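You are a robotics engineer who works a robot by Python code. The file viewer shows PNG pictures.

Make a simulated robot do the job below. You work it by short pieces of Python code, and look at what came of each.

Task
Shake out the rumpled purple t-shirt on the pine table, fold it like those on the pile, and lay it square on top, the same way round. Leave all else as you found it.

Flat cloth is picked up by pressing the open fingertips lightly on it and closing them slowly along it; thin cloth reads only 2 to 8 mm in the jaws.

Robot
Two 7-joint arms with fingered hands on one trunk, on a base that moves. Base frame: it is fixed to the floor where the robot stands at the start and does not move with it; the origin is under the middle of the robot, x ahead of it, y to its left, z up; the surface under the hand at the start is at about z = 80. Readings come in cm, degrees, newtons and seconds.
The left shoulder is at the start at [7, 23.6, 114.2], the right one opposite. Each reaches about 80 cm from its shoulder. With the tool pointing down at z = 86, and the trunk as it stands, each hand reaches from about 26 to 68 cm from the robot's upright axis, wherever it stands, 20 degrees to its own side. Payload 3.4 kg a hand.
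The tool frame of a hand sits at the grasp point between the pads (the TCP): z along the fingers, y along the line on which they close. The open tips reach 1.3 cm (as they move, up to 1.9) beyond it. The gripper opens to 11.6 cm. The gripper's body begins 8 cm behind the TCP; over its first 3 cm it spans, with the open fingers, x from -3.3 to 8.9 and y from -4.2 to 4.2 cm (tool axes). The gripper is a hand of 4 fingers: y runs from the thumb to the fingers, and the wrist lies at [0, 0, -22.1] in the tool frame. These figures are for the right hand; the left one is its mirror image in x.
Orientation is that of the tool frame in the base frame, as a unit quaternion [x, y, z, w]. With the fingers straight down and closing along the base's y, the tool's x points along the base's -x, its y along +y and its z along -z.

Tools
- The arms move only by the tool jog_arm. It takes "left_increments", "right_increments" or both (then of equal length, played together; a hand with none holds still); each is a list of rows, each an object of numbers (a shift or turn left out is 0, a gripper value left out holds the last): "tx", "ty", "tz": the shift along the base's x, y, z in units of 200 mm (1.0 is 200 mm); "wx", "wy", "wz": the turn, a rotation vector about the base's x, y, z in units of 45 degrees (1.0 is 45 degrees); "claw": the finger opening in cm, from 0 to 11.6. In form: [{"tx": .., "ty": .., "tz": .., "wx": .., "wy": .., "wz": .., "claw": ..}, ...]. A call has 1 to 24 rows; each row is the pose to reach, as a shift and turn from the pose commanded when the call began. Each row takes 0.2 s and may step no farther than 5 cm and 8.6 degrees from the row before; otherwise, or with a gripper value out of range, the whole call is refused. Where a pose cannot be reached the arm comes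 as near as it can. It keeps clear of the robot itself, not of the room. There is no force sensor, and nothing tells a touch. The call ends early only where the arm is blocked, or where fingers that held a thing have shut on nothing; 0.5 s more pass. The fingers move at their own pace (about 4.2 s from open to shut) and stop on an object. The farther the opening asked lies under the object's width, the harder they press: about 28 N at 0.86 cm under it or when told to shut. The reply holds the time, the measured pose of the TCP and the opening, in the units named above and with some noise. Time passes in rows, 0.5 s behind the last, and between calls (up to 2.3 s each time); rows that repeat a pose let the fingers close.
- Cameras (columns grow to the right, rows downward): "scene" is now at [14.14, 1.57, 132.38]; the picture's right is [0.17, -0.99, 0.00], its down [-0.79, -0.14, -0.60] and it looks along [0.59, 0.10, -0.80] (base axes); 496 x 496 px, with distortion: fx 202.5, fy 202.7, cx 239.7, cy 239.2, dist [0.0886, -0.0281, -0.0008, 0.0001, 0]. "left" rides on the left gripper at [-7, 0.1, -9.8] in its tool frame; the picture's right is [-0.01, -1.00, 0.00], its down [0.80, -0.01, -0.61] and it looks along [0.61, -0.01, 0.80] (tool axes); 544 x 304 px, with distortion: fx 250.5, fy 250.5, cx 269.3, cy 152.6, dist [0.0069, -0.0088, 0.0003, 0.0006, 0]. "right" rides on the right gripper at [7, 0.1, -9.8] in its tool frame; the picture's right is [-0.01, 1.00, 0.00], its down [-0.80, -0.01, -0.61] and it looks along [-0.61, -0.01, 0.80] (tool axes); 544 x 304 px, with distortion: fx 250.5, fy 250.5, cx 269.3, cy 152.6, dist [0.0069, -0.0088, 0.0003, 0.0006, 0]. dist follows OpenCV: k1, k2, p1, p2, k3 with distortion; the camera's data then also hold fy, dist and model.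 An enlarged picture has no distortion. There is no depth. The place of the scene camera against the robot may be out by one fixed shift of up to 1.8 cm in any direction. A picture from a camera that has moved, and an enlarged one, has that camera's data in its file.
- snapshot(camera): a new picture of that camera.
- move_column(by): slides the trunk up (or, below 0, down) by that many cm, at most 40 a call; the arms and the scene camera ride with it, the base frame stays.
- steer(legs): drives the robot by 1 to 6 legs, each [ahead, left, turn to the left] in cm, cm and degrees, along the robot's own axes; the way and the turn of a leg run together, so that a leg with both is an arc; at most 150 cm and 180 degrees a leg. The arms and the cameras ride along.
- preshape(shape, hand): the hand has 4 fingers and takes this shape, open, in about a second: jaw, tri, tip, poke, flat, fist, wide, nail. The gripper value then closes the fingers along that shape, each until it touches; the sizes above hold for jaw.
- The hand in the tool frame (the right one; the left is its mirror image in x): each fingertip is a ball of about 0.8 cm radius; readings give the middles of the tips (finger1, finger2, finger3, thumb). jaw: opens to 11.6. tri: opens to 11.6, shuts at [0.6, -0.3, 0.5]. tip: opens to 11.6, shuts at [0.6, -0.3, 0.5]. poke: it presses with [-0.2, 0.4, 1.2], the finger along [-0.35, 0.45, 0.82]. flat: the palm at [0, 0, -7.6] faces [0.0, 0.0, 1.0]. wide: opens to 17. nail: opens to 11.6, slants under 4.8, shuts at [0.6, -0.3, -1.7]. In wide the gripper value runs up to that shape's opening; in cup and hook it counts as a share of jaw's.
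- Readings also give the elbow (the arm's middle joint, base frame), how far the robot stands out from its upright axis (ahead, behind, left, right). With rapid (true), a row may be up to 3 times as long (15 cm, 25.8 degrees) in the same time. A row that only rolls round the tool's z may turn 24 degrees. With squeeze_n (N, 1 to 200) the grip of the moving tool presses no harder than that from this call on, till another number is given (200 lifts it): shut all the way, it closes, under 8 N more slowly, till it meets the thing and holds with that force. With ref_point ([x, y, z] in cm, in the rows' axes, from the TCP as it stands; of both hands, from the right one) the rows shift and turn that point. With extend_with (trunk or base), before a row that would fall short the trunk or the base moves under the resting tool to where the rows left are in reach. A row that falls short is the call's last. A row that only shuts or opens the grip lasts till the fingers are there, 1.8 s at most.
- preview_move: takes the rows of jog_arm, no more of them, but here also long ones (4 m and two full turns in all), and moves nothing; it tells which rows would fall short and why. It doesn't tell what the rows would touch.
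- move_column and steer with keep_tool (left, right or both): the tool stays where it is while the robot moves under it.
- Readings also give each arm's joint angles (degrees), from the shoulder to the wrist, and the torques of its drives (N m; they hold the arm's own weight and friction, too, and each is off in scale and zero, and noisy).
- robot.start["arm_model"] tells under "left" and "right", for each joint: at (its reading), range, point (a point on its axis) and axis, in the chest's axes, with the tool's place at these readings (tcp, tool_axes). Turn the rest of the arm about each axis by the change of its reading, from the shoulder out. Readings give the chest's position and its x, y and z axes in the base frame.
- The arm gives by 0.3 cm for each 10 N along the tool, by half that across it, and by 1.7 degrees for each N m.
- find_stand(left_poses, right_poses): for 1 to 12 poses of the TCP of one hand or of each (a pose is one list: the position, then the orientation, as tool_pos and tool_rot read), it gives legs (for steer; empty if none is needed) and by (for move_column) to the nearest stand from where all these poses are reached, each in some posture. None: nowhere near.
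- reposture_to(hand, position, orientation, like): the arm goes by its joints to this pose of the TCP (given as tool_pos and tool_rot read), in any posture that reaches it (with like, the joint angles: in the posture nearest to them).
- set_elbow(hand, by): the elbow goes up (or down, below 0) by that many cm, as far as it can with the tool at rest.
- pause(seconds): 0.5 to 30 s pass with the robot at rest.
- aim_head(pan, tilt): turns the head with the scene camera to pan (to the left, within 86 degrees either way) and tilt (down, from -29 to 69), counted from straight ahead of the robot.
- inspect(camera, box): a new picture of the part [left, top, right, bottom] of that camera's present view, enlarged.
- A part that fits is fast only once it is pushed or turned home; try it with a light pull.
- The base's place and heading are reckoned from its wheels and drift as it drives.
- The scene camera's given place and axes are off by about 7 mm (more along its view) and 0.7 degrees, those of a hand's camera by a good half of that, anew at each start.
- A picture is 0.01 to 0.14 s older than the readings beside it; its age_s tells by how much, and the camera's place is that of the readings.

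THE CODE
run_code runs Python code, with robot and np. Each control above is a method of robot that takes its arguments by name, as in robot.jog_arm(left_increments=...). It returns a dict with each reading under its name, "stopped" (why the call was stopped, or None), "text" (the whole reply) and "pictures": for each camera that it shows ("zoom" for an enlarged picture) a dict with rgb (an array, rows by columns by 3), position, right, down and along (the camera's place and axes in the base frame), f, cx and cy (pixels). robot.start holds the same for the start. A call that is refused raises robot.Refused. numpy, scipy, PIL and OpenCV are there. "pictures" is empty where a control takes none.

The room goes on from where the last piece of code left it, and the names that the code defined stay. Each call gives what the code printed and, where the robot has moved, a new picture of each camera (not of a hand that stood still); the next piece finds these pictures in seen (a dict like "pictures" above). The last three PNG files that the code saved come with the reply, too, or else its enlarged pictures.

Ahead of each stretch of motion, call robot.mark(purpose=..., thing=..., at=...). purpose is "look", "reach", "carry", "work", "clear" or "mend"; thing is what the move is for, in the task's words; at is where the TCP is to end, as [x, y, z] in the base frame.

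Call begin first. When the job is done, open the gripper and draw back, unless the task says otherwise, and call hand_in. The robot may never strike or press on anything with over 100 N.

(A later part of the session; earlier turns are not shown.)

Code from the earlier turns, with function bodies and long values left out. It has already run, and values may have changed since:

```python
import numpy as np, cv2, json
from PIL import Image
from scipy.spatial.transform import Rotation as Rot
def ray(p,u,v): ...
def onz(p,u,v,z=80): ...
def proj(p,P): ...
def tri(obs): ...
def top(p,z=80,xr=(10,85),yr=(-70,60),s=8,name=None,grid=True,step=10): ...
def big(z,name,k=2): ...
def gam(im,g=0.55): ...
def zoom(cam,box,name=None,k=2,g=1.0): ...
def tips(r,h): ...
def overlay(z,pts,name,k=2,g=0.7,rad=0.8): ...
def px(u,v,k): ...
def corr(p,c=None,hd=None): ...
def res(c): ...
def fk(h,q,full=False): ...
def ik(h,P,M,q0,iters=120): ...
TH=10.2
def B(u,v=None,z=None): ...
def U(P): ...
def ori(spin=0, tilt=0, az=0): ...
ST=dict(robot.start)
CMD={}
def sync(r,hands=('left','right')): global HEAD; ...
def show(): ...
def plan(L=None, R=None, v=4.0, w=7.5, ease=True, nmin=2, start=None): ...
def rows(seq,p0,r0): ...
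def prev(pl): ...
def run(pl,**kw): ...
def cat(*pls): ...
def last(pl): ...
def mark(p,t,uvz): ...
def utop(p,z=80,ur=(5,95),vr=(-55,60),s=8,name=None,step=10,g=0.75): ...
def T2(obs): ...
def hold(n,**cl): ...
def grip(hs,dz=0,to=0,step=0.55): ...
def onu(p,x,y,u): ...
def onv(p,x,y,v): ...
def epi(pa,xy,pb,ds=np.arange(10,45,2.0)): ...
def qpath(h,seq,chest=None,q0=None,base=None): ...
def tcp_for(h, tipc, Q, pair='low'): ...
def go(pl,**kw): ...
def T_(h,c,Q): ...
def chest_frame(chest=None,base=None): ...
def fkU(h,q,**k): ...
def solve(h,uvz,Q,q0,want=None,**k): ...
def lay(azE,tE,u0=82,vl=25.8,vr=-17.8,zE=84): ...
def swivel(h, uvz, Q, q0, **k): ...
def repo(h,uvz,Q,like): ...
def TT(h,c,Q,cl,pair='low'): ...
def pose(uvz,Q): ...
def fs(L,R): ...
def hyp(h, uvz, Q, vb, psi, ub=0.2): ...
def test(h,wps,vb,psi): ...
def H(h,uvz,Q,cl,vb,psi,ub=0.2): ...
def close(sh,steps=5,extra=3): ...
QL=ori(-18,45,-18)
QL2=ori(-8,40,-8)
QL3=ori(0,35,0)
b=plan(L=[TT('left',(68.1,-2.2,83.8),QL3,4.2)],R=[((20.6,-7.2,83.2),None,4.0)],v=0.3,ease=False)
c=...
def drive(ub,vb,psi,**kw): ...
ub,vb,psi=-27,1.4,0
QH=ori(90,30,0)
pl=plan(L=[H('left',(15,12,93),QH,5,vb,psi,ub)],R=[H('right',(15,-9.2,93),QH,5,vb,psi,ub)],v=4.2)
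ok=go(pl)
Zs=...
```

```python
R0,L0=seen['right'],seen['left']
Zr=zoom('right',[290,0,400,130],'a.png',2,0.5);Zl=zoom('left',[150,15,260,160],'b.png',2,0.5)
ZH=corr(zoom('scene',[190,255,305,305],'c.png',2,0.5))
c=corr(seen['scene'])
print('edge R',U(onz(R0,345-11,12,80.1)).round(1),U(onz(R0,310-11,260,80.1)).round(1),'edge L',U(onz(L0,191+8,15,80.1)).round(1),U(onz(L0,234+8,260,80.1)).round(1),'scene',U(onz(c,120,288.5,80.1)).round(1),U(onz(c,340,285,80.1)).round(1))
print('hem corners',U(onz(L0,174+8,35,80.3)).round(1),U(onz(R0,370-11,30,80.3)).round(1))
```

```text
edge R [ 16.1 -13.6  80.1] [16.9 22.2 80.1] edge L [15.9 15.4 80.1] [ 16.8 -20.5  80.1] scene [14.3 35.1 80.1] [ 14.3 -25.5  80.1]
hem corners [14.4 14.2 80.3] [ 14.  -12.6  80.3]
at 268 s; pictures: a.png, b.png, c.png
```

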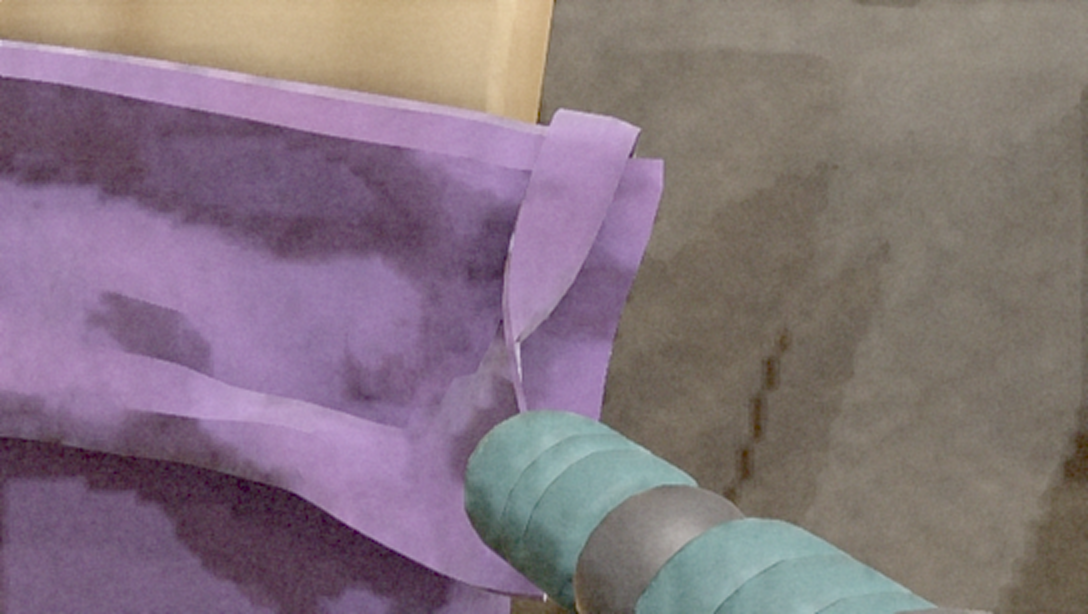

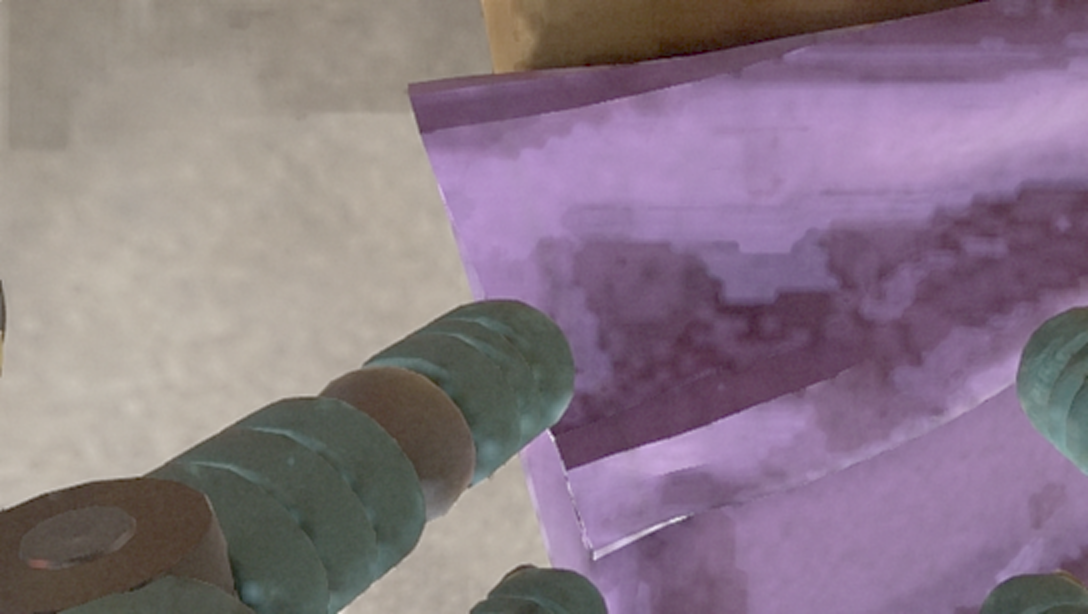

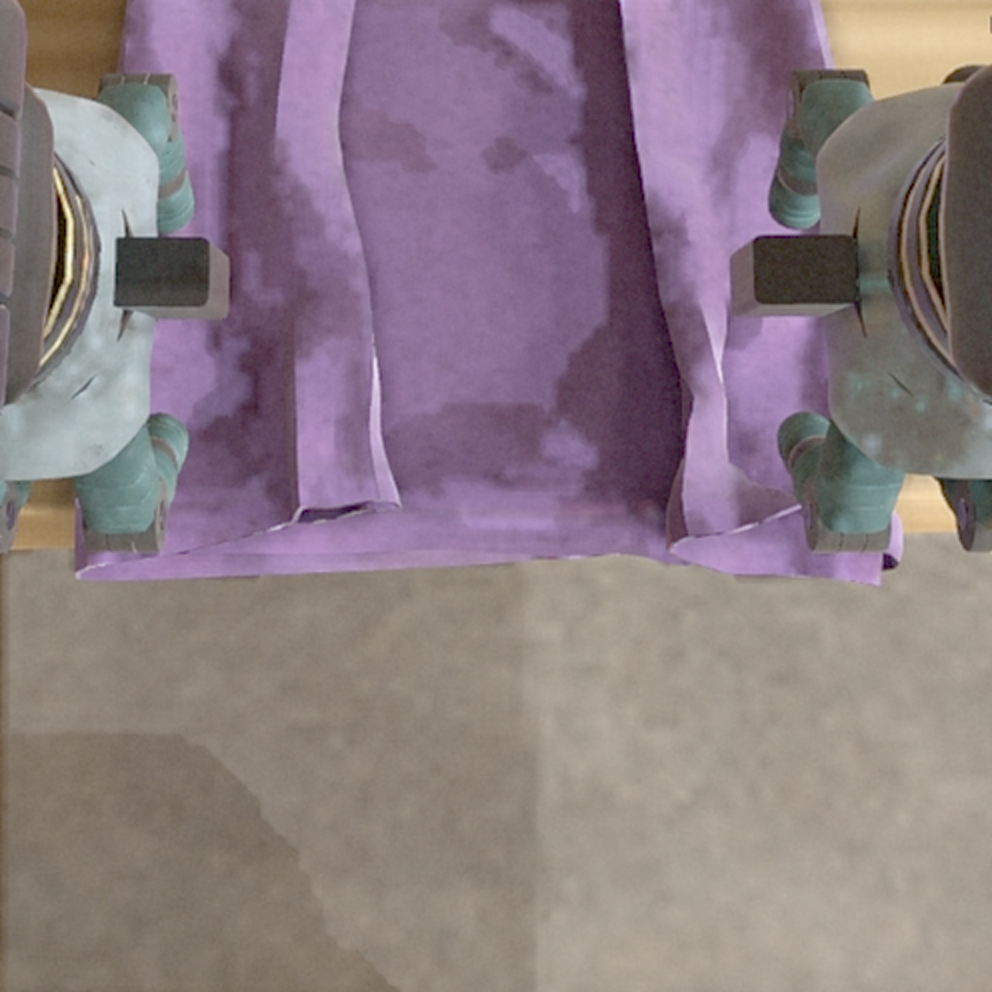

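```python
def jaw(h,far,Q,op):
    # TCP that puts the middle of the far (upper) fingertips at 'far'
    y=U(Q.apply([0,1,0]));z=U(Q.apply([0,0,1]));s=1 if y[0]>0 else -1
    return (np.array(far,float)-s*y*(op/2+0.8)-z*0.45,Q,op)
for tl in(55,50,45):
    QH=ori(90,tl,0)
    pl=plan(L=[jaw('left',(17.0,10.0,86),QH,5),jaw('left',(17.4,10.0,80.8),QH,5)],R=[jaw('right',(17.0,-9.3,86),QH,5),jaw('right',(17.4,-9.3,80.8),QH,5)],v=2)
    r=prev(pl)
    if 'every row' in r['text']:break
print(tl,U(pl['left'][-1][0]))
```

```text
10 rows; right hand would fall short: row 8, 9, 10 (row 8: joint 3, 5 at its end (1 is at the shoulder); short by 1.0 cm and 0.0 degrees; another posture of the arm reaches the last pose; with extend_with the robot looks for a place from which the rows are in reach)
left fingertips at the last pose, as now bent (base frame): [[11.3, 14.2, 75.4], [12.0, 10.4, 75.4], [15.6, 11.1, 80.7], [15.0, 14.8, 80.8]]
right fingertips at the last pose, as now bent (base frame): [[15.3, -8.6, 75.5], [14.7, -4.8, 75.4], [18.4, -4.2, 80.8], [19.0, -7.9, 80.8]]
10 rows; every row is in reach
left fingertips at the last pose, as now bent (base frame): [[10.9, 14.1, 75.7], [11.5, 10.4, 75.7], [15.6, 11.1, 80.7], [15.0, 14.8, 80.8]]
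right fingertips at the last pose, as now bent (base frame): [[14.8, -8.7, 75.8], [14.3, -4.9, 75.8], [18.4, -4.2, 80.8], [19.0, -7.9, 80.8]]
50 [14.93408089 10.         78.56130776]
at 268 s; pictures: scene
```

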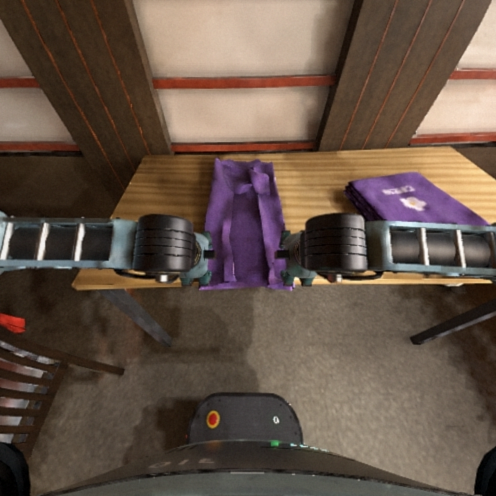

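```python
mark('reach','hem of the purple t-shirt',(15,10,78.6))
wp=[(14.3,88),(14.8,83.4),(17.2,82.4),(17.4,80.8)]
pl=plan(L=[jaw('left',(u,10.0,z),QH,5) for u,z in wp],R=[jaw('right',(u,-9.3,z),QH,5) for u,z in wp],v=1.8)
ok=go(pl);show();print(U(tips(ST,'left')).round(2),U(tips(ST,'right')).round(2))
Zl=zoom('left',[130,20,400,260],'a.png',2,0.45);Zr=zoom('right',[150,20,420,260],'b.png',2,0.45)
```

```text
left uvz [14.8 10.  78.7] z [ 0.77 -0.   -0.64] y [-0.64 -0.   -0.77] gap 5.15 q [91, 15, -140, 125, -164, 84, 139] tq [7.74, 0.34, 2.06, 1.55, -0.14, -0.28, 0.07] elb [  7.  30. 114.]
right uvz [14.8 -9.3 78.8] z [ 0.77 -0.   -0.64] y [-0.64  0.   -0.77] gap 5.12 q [97, 12, -147, 126, -164, 80, 145] tq [7.73, -0.79, 2.91, 0.48, -0.14, -0.17, 0.05] elb [  7. -27. 116.]
t 271.2 base uv [-27.    1.9] hd -0.6 chest z 115.22 stopped None
[[13.14 11.84 75.84]
 [13.09  8.08 75.89]
 [17.41  8.09 81.15]
 [17.32 11.95 81.02]] [[ 13.05 -11.3   76.  ]
 [ 13.1   -7.42  75.97]
 [ 17.46  -7.4   81.08]
 [ 17.41 -11.14  81.12]]
at 272 s; pictures: scene, right, left, a.png, b.png
```

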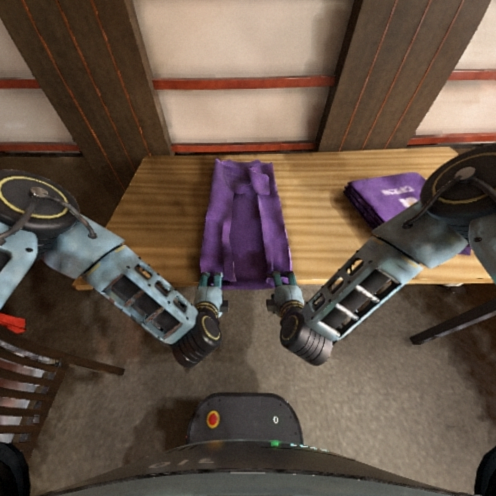

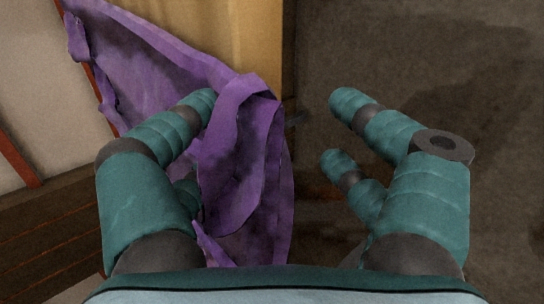

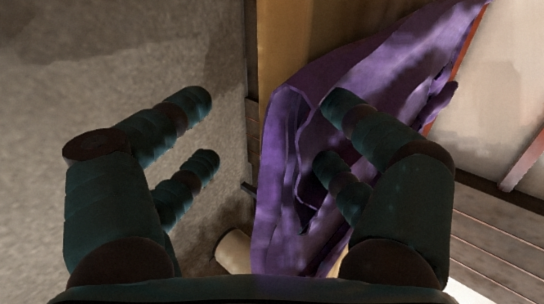

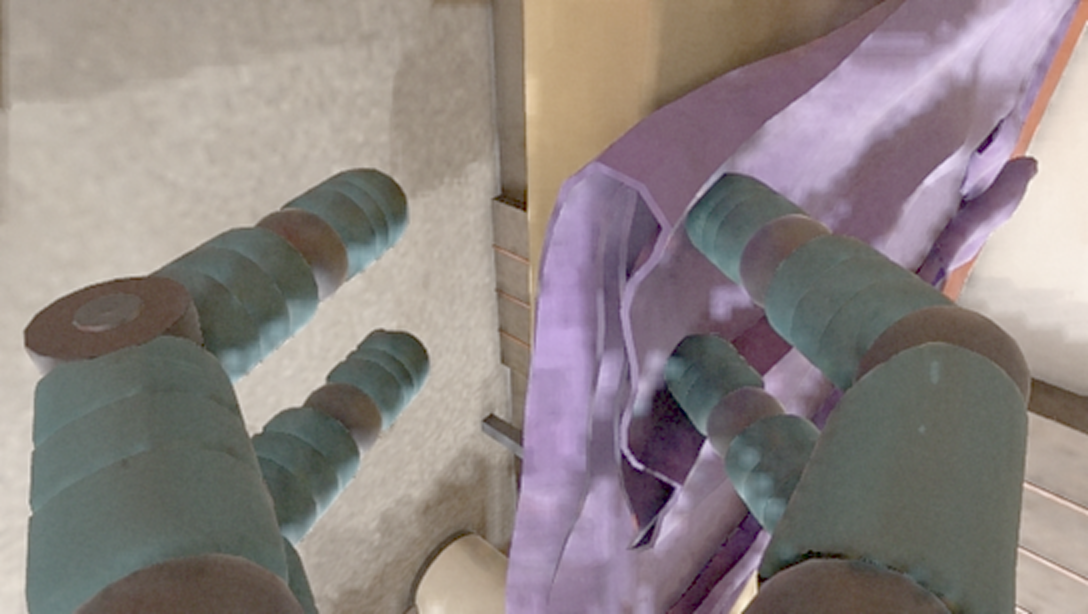

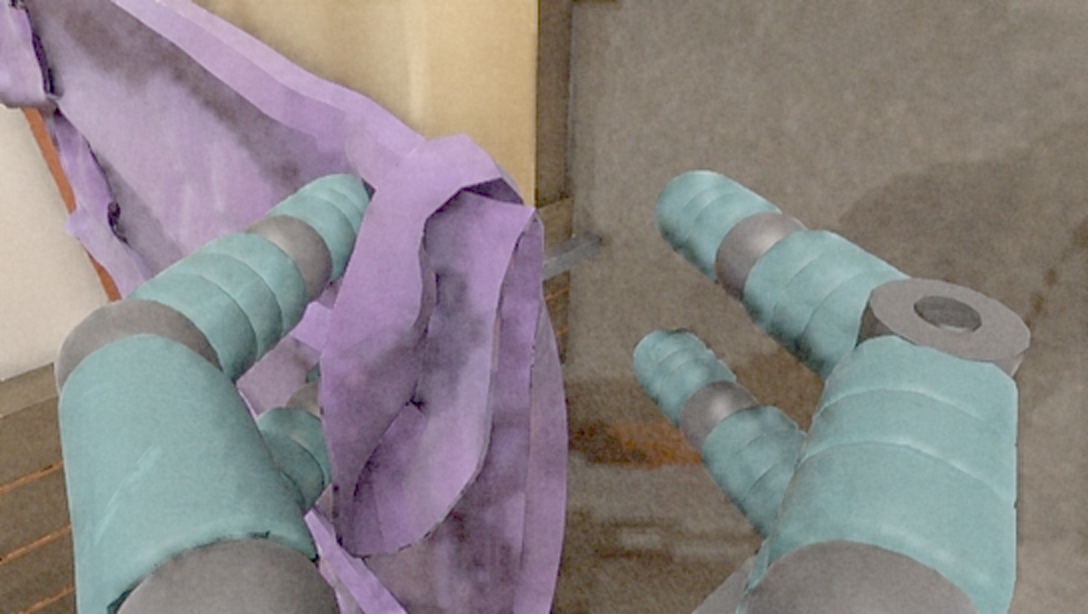

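```python
ops=np.linspace(5,0,11)[1:];us=np.linspace(17.4,15.3,11)[1:]
pl={}
for h,v in(('left',10.0),('right',-9.3)):
    s=[]
    for o,u in zip(ops,us):
        t,Q,_=jaw(h,(u,v,80.85),QH,max(o,0.2));s.append((B(t),Q,float(o)))
    pl[h]=s+[s[-1]]*3
ok=go(pl);show();print(ST['left_fingertips'],ST['right_fingertips'])
Zl=zoom('left',[130,20,400,260],'a.png',2,0.45);Zr=zoom('right',[150,20,420,260],'b.png',2,0.45)
```

```text
left uvz [14.4  9.9 80.5] z [ 0.77 -0.   -0.64] y [-0.64  0.   -0.77] gap 1.76 q [94, 16, -139, 128, -162, 86, 138] tq [7.82, 0.44, 2.73, 2.62, -0.17, -0.07, 0.07] elb [  7.  31. 115.]
right uvz [14.3 -9.3 80.5] z [ 0.77 -0.   -0.64] y [-0.64  0.   -0.77] gap 1.93 q [100, 14, -146, 130, -163, 82, 144] tq [8.7, 0.22, 3.06, 1.49, 0.0, 0.09, -0.02] elb [  7. -27. 117.]
t 274.3 base uv [-27.    1.9] hd -0.6 chest z 115.2 stopped None
[[-1.88, 0.0, -0.12], [1.88, -0.02, -0.13], [1.84, -1.62, 0.38], [-1.96, -1.62, 0.36]] [[1.88, 0.0, -0.14], [-1.95, 0.02, -0.01], [-1.91, -1.63, 0.28], [1.78, -1.67, 0.19]]
at 274 s; pictures: scene, right, left, a.png, b.png
```

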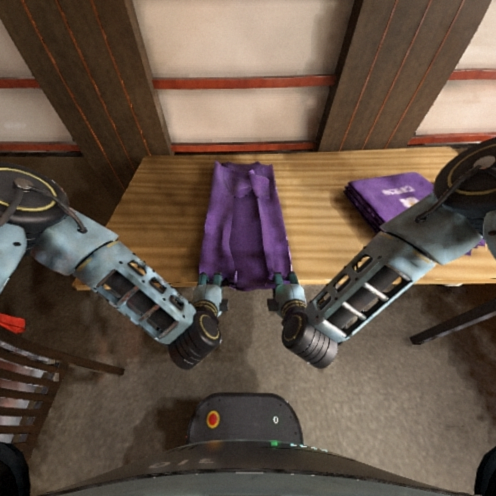

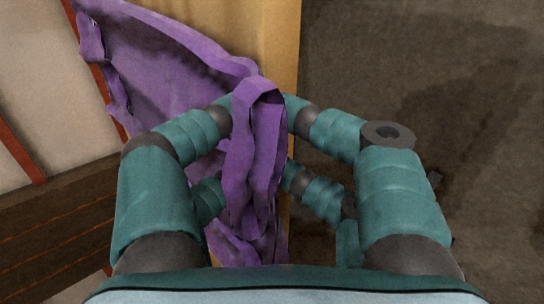

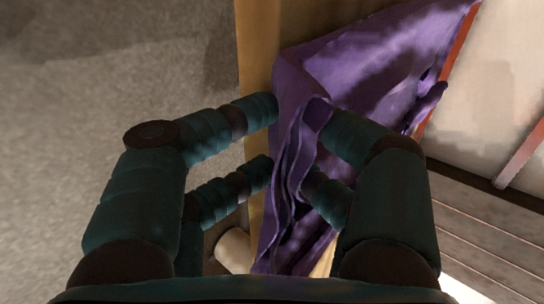

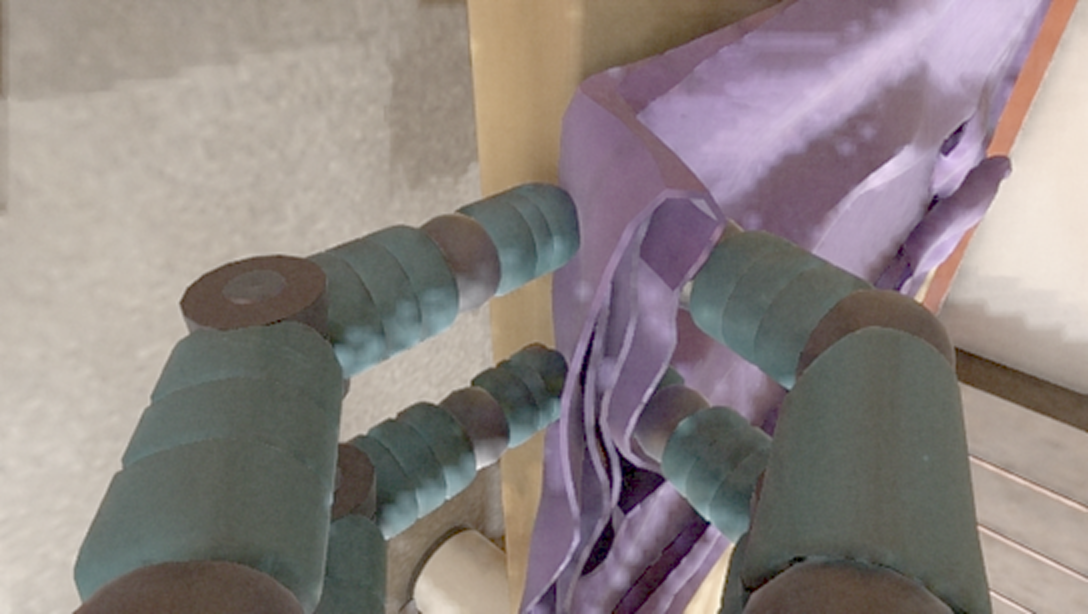

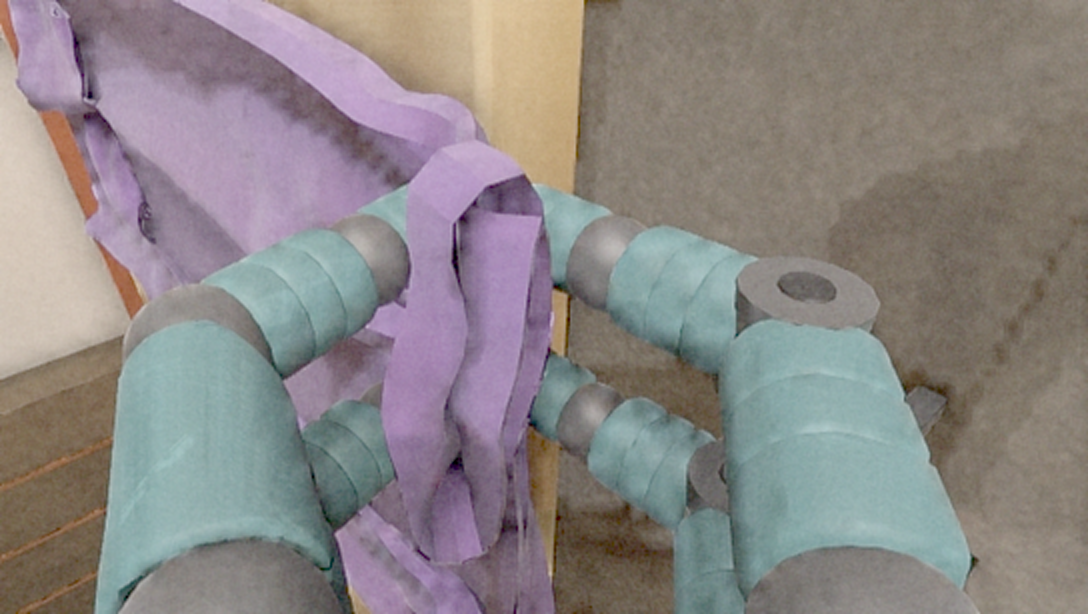

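```python
mark('work','fold the purple t-shirt in half',(27,10,104))
wp=[(11,83,42),(1.5,86,12),(5,92,5),(12,98,5),(20,102,8),(27,103.5,10)]
pl=plan(L=[((u,10.0,z),ori(90,t,0),0) for u,z,t in wp],R=[((u,-9.3,z),ori(90,t,0),0) for u,z,t in wp],v=2.6)
ok=go(pl);show();print(ST['left_fingertips'],ST['right_fingertips'])
Zs=corr(zoom('scene',[150,110,340,300],'a.png',2,0.6))
```

```text
NOT RUN 21 left hand would fall short: row 6 (row 6: joint 4 at its end (1 is at the shoulder); short by 2.4 cm and 7.0 degrees; another posture of the arm reaches the last pose; with extend_with the robot looks for a place from which the rows are in reach)
right hand would fall short: row 5, 6, 7, 8 (row 5: joint 4 at its end (1 is at the shoulder); short by 2.8 cm and 6.0 degrees; another posture of the arm reaches the last pose; with extend_with the robot looks for a place from which the rows are in reach)
left fingertips at the last pose, as now bent (base frame): [[24.4, 16.5, 103.6], [25.1, 12.8, 1
left uvz [14.4  9.9 80.5] z [ 0.77 -0.   -0.64] y [-0.64  0.   -0.77] gap 1.76 q [94, 16, -139, 128, -162, 86, 138] tq [7.82, 0.44, 2.73, 2.62, -0.17, -0.07, 0.07] elb [  7.  31. 115.]
right uvz [14.3 -9.3 80.5] z [ 0.77 -0.   -0.64] y [-0.64  0.   -0.77] gap 1.93 q [100, 14, -146, 130, -163, 82, 144] tq [8.7, 0.22, 3.06, 1.49, 0.0, 0.09, -0.02] elb [  7. -27. 117.]
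t 274.3 base uv [-27.    1.9] hd -0.6 chest z 115.2 stopped None
[[-1.88, 0.0, -0.12], [1.88, -0.02, -0.13], [1.84, -1.62, 0.38], [-1.96, -1.62, 0.36]] [[1.88, 0.0, -0.14], [-1.95, 0.02, -0.01], [-1.91, -1.63, 0.28], [1.78, -1.67, 0.19]]
at 274 s; pictures: scene, a.png
```

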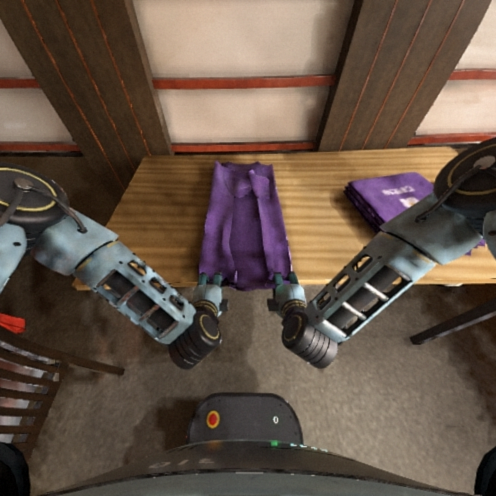

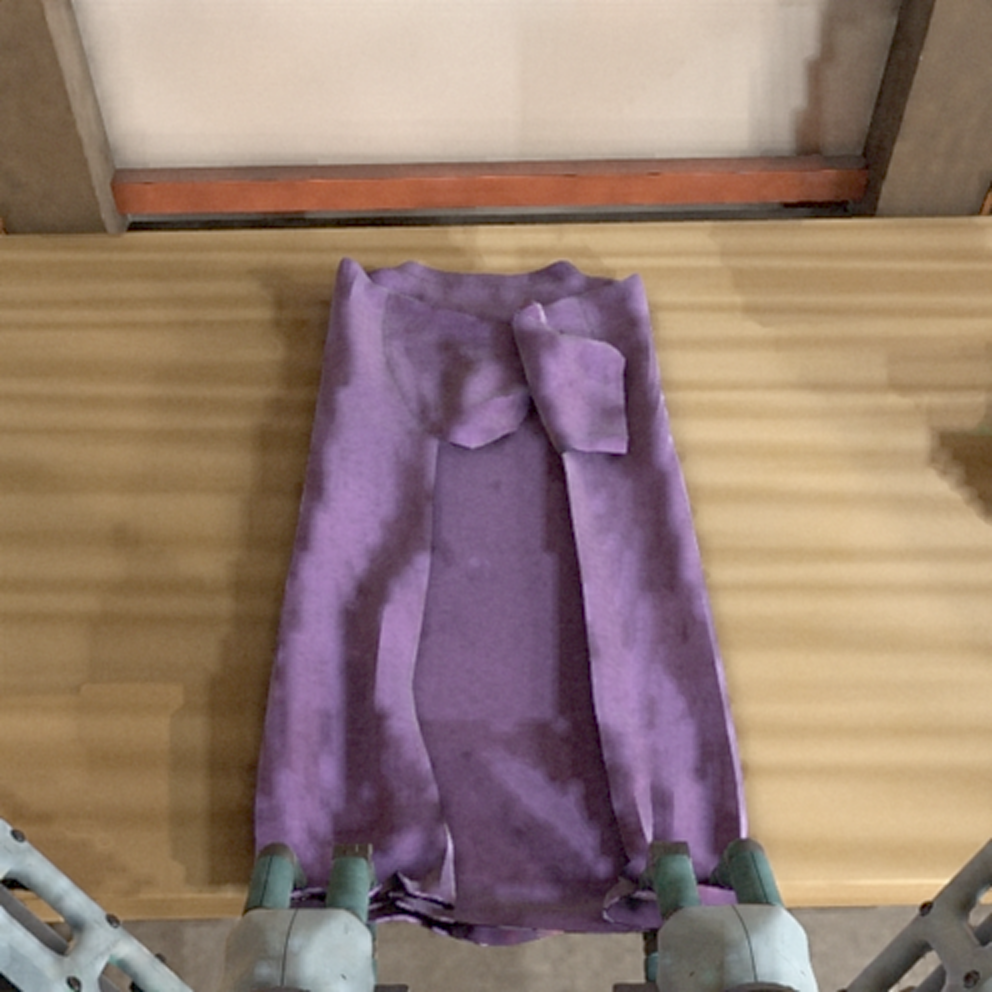

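```python
wp=[(12.5,83,36),(7.5,88,14),(5,94,0),(11,99,0),(19,102.5,4),(27,103.5,8)]
pl=plan(L=[((u,10.0,z),ori(90,t,0),0) for u,z,t in wp],R=[((u,-9.3,z),ori(90,t,0),0) for u,z,t in wp],v=2.6,w=6)
ok=go(pl);show();print(ST['left_fingertips'],ST['right_fingertips'])
Zs=corr(zoom('scene',[150,110,340,300],'a.png',2,0.6))
```

```text
left uvz [ 27.   10.1 103.5] z [ 0.14  0.   -0.99] y [-0.99  0.   -0.14] gap 1.68 q [115, 25, -106, 84, -74, 84, 56] tq [12.71, 1.31, 5.3, -1.41, -0.41, -0.19, 0.09] elb [  4.  34. 125.]
right uvz [ 27.   -9.3 103.5] z [ 0.14  0.   -0.99] y [-0.99 -0.   -0.14] gap 1.79 q [117, 26, -108, 84, -72, 82, 53] tq [12.52, -0.61, 6.05, -2.56, -0.19, -0.08, 0.1] elb [  3. -32. 126.]
t 279.0 base uv [-27.    1.9] hd -0.6 chest z 115.08 stopped None
[[-1.9, 0.07, 0.02], [1.88, 0.05, -0.03], [1.84, -1.62, 0.38], [-1.87, -1.5, 0.3]] [[1.91, 0.11, -0.01], [-1.95, 0.02, -0.01], [-1.89, -1.54, 0.33], [1.79, -1.48, 0.22]]
at 279 s; pictures: scene, right, left, a.png
```

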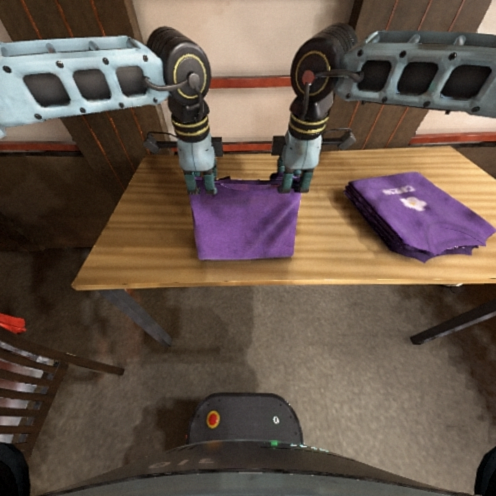

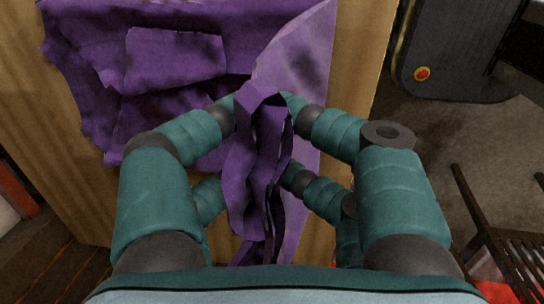

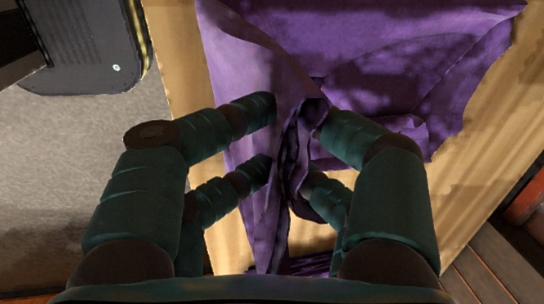

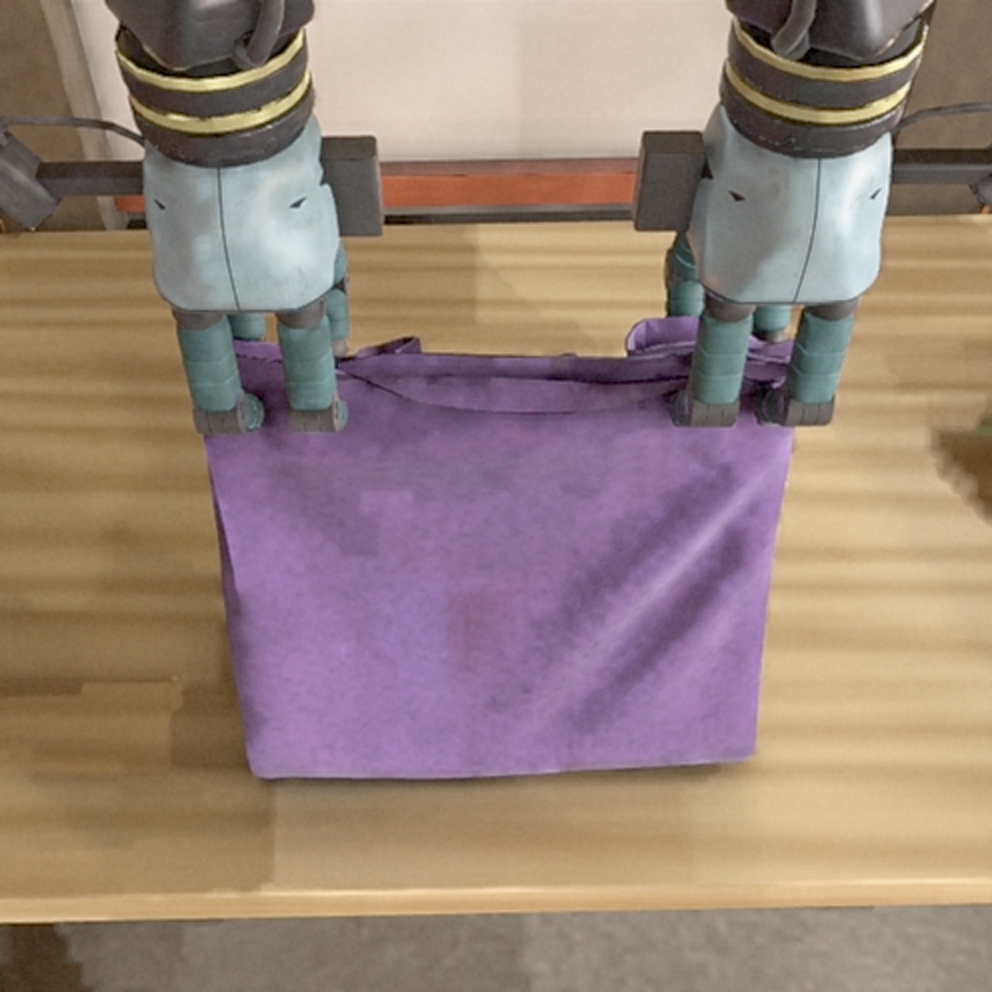

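```python
R0,L0=seen['right'],seen['left']
a=utop(R0,z=80.5,ur=(15,80),vr=(-25,25),s=10,g=0.6,step=5);b=utop(L0,z=80.5,ur=(15,80),vr=(-25,25),s=10,g=0.6,step=5)
Image.fromarray(np.hstack([b,a])).save('a.png')
print(U(onz(Zs,*px(255,776,2),81.5)),U(onz(Zs,*px(755,757,2),81.5)))
```

```text
[22.5038083  14.39044205 81.5       ] [ 23.33050376 -14.25237022  81.5       ]
at 279 s; pictures: a.png
```

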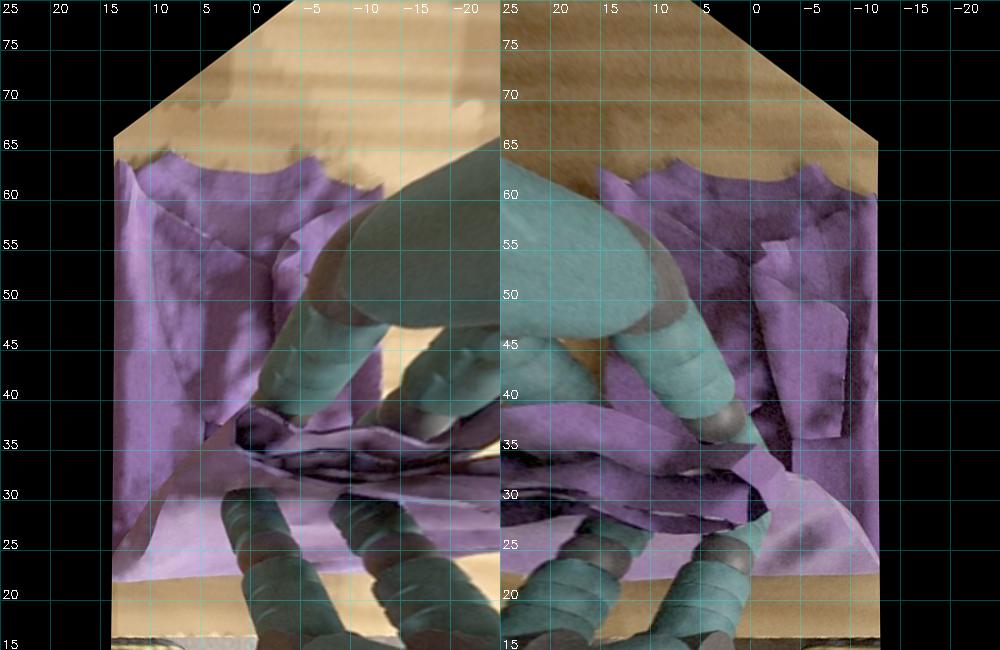

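```python
mark('work','fold the purple t-shirt in half',(57.3,10,84.3))
r=robot.steer(legs=[[24.5,0,0]]);sync(r)
r=robot.aim_head(pan=0,tilt=56);sync(r,());show()
P=U(CMD['left'][0]);PR=U(CMD['right'][0]);print(P,PR)
dv=10.2-P[1]
wp=[(54,97,6),(56.5,90,3),(57.2,86,0)]
pl=plan(L=[((u,10.2,z),ori(90,t,0),0) for u,z,t in wp],R=[((u,-9.1,z),ori(90,t,0),0) for u,z,t in wp],v=2.4)
ok=go(pl);show()
Zs=corr(zoom('scene',[150,130,340,340],'a.png',2,0.6))
utop(Zs,z=81.5,ur=(15,80),vr=(-30,30),s=13,name='b.png',g=0.6,step=5)
```

```text
left uvz [ 51.7   9.9 103.5] z [ 0.14  0.   -0.99] y [-0.99  0.   -0.14] gap 1.68 q [115, 25, -106, 84, -74, 84, 56] tq [12.41, 0.79, 5.62, -1.79, -0.37, -0.1, 0.05] elb [ 29.  33. 125.]
right uvz [ 51.7  -9.5 103.5] z [ 0.14  0.   -0.99] y [-0.99 -0.   -0.14] gap 1.79 q [117, 26, -108, 84, -72, 82, 53] tq [12.47, -0.34, 6.19, -2.69, -0.08, 0.02, 0.06] elb [ 28. -32. 126.]
t 283.0 base uv [-2.1  1.5] hd -0.6 chest z 115.08 stopped None
[ 51.40891941   9.86212982 103.66      ] [ 51.45061387  -9.50128056 103.66      ]
left uvz [57.4 10.2 85.9] z [ 0.  0. -1.] y [-1.  0. -0.] gap 1.68 q [92, 11, -110, 52, -76, 76, 40] tq [14.42, 1.02, 4.21, -0.81, -0.22, -0.04, 0.06] elb [ 32.  27. 115.]
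right uvz [57.4 -9.1 86. ] z [ 0.  0. -1.] y [-1.  0. -0.] gap 1.79 q [93, 11, -112, 51, -74, 75, 38] tq [14.85, 0.06, 4.77, -1.94, 0.04, 0.17, 0.02] elb [ 32. -25. 115.]
t 286.9 base uv [-2.1  1.5] hd -0.6 chest z 115.08 stopped None
at 288 s; pictures: scene, right, left, a.png, b.png
```

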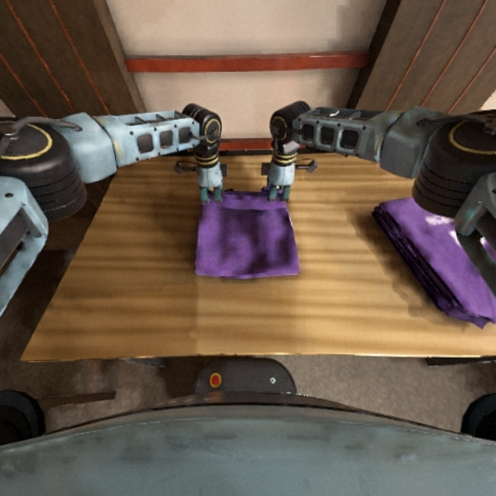

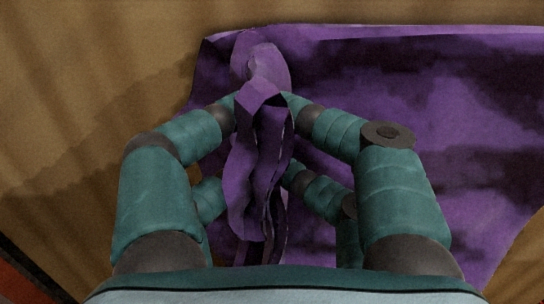

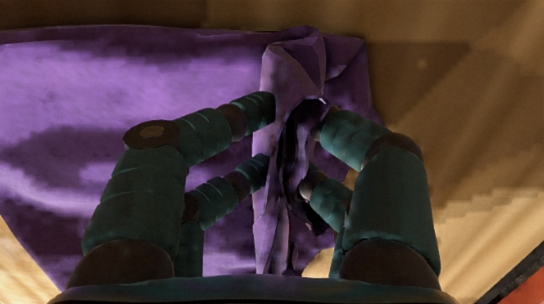

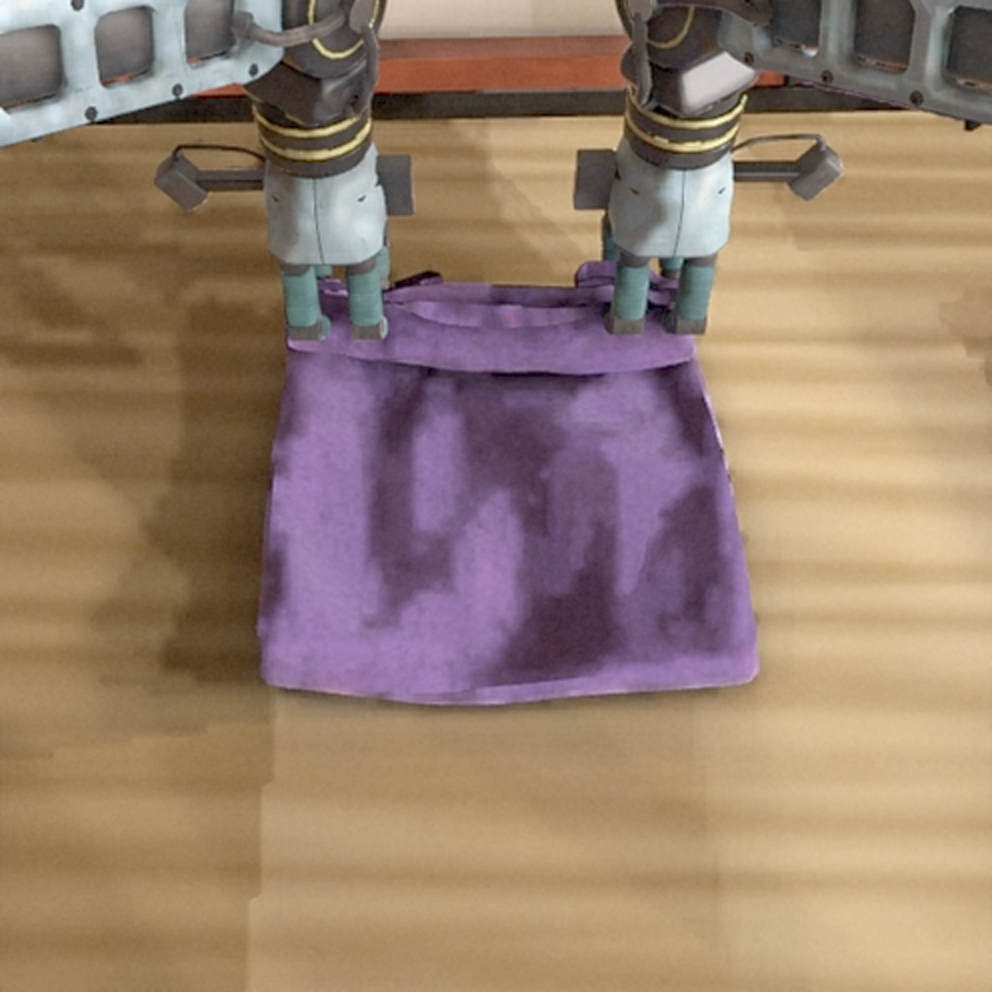

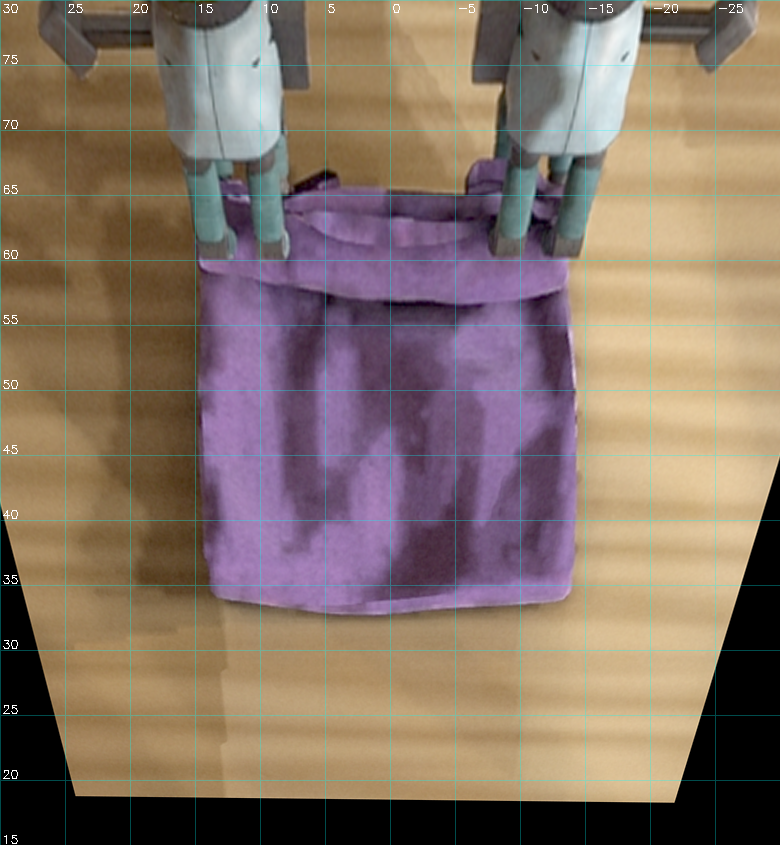

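```python
R0,L0=seen['right'],seen['left']
print('L shoulder',U(onz(L0,365+4,40,81)).round(1),'R shoulder',U(onz(R0,202-5,38,81)).round(1),'neck (L cam)',U(onz(L0,377,125,80.4)).round(1))
Zl=zoom('left',[200,0,400,160],'a.png',2,0.42);Zr=zoom('right',[160,0,360,160],'b.png',2,0.42)
```

```text
L shoulder [62.8 14.  81. ] R shoulder [ 61.5 -12.9  81. ] neck (L cam) [65.   8.3 80.4]
at 288 s; pictures: a.png, b.png
```

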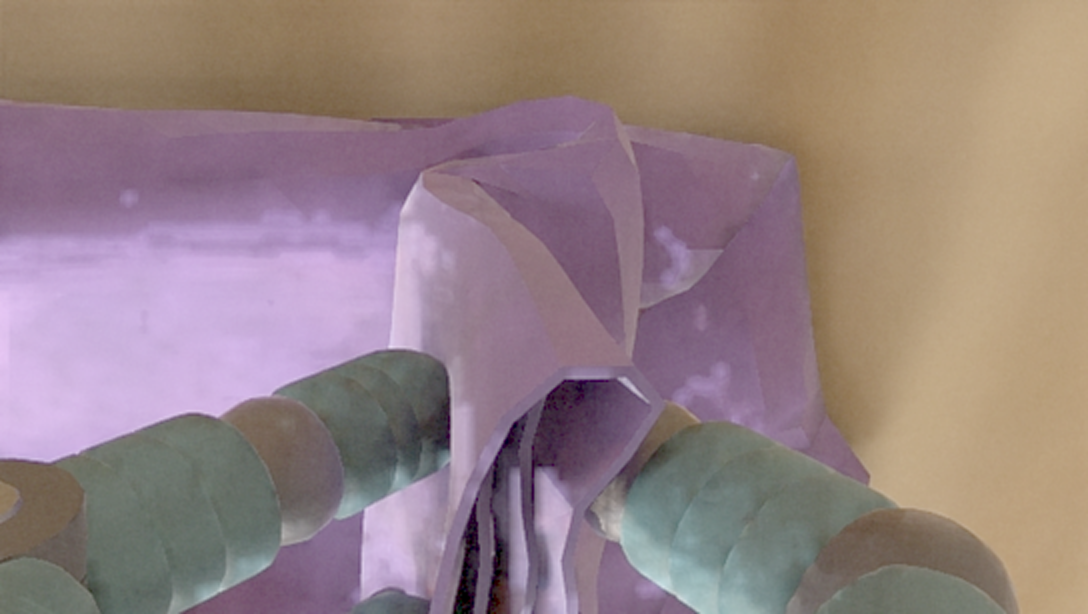

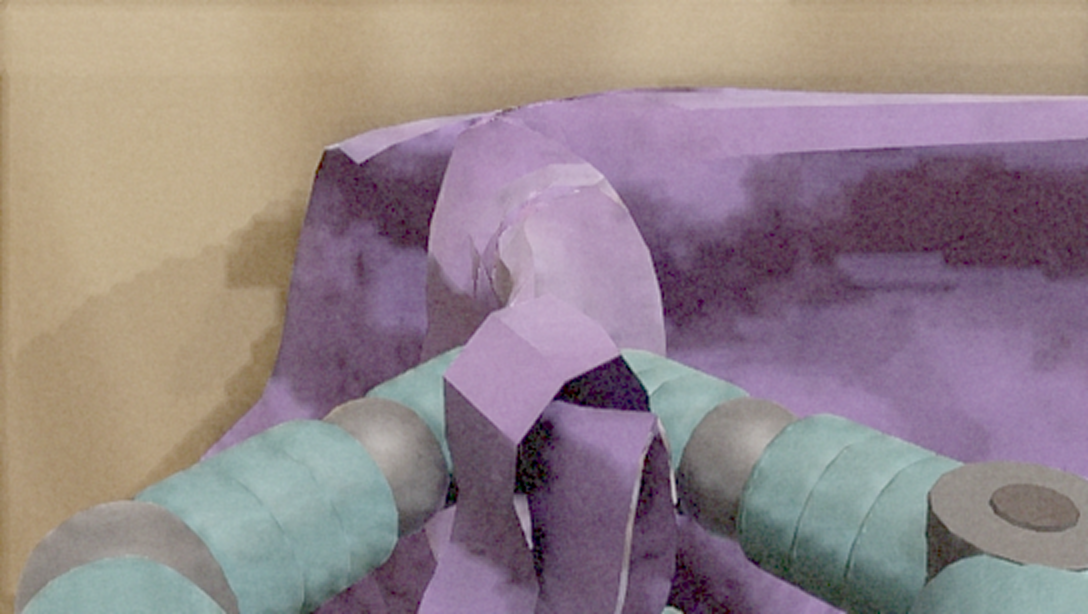

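```python
mark('mend','fold the purple t-shirt in half',(57,10,85))
def two(wp,vl=10.2,vr=-9.1,cl=0,**k): return plan(L=[((u,vl,z),ori(90,t,0),cl) for u,z,t in wp],R=[((u,vr,z),ori(90,t,0),cl) for u,z,t in wp],**k)
a=two([(51,97,5),(40,106,10),(30,108,12)],v=3.0)
b=two([(36.5,104,10),(44,98,6),(51.5,91,2),(56.3,85.3,0)],v=2.6,start=last(a))
ok=go(cat(a,b));show()
Zs=corr(zoom('scene',[150,130,340,340],'a.png',2,0.6))
utop(Zs,z=81.5,ur=(15,80),vr=(-30,30),s=13,name='b.png',g=0.6,step=5)
Zl=zoom('left',[200,0,400,160],'c.png',2,0.42)
```

```text
left uvz [56.6 10.2 85.2] z [-0.   -0.01 -1.  ] y [-1.  0.  0.] gap 1.68 q [92, 13, -111, 56, -77, 74, 42] tq [14.21, 0.62, 4.29, -0.36, -0.31, -0.12, 0.09] elb [ 32.  28. 115.]
right uvz [56.5 -9.1 85.3] z [-0. -0. -1.] y [-1. -0.  0.] gap 1.76 q [93, 12, -113, 56, -74, 74, 40] tq [14.93, 0.25, 4.73, -1.82, -0.11, 0.03, 0.08] elb [ 32. -26. 115.]
t 295.9 base uv [-2.1  1.5] hd -0.6 chest z 115.06 stopped None
at 296 s; pictures: scene, right, left, a.png, b.png, c.png
```

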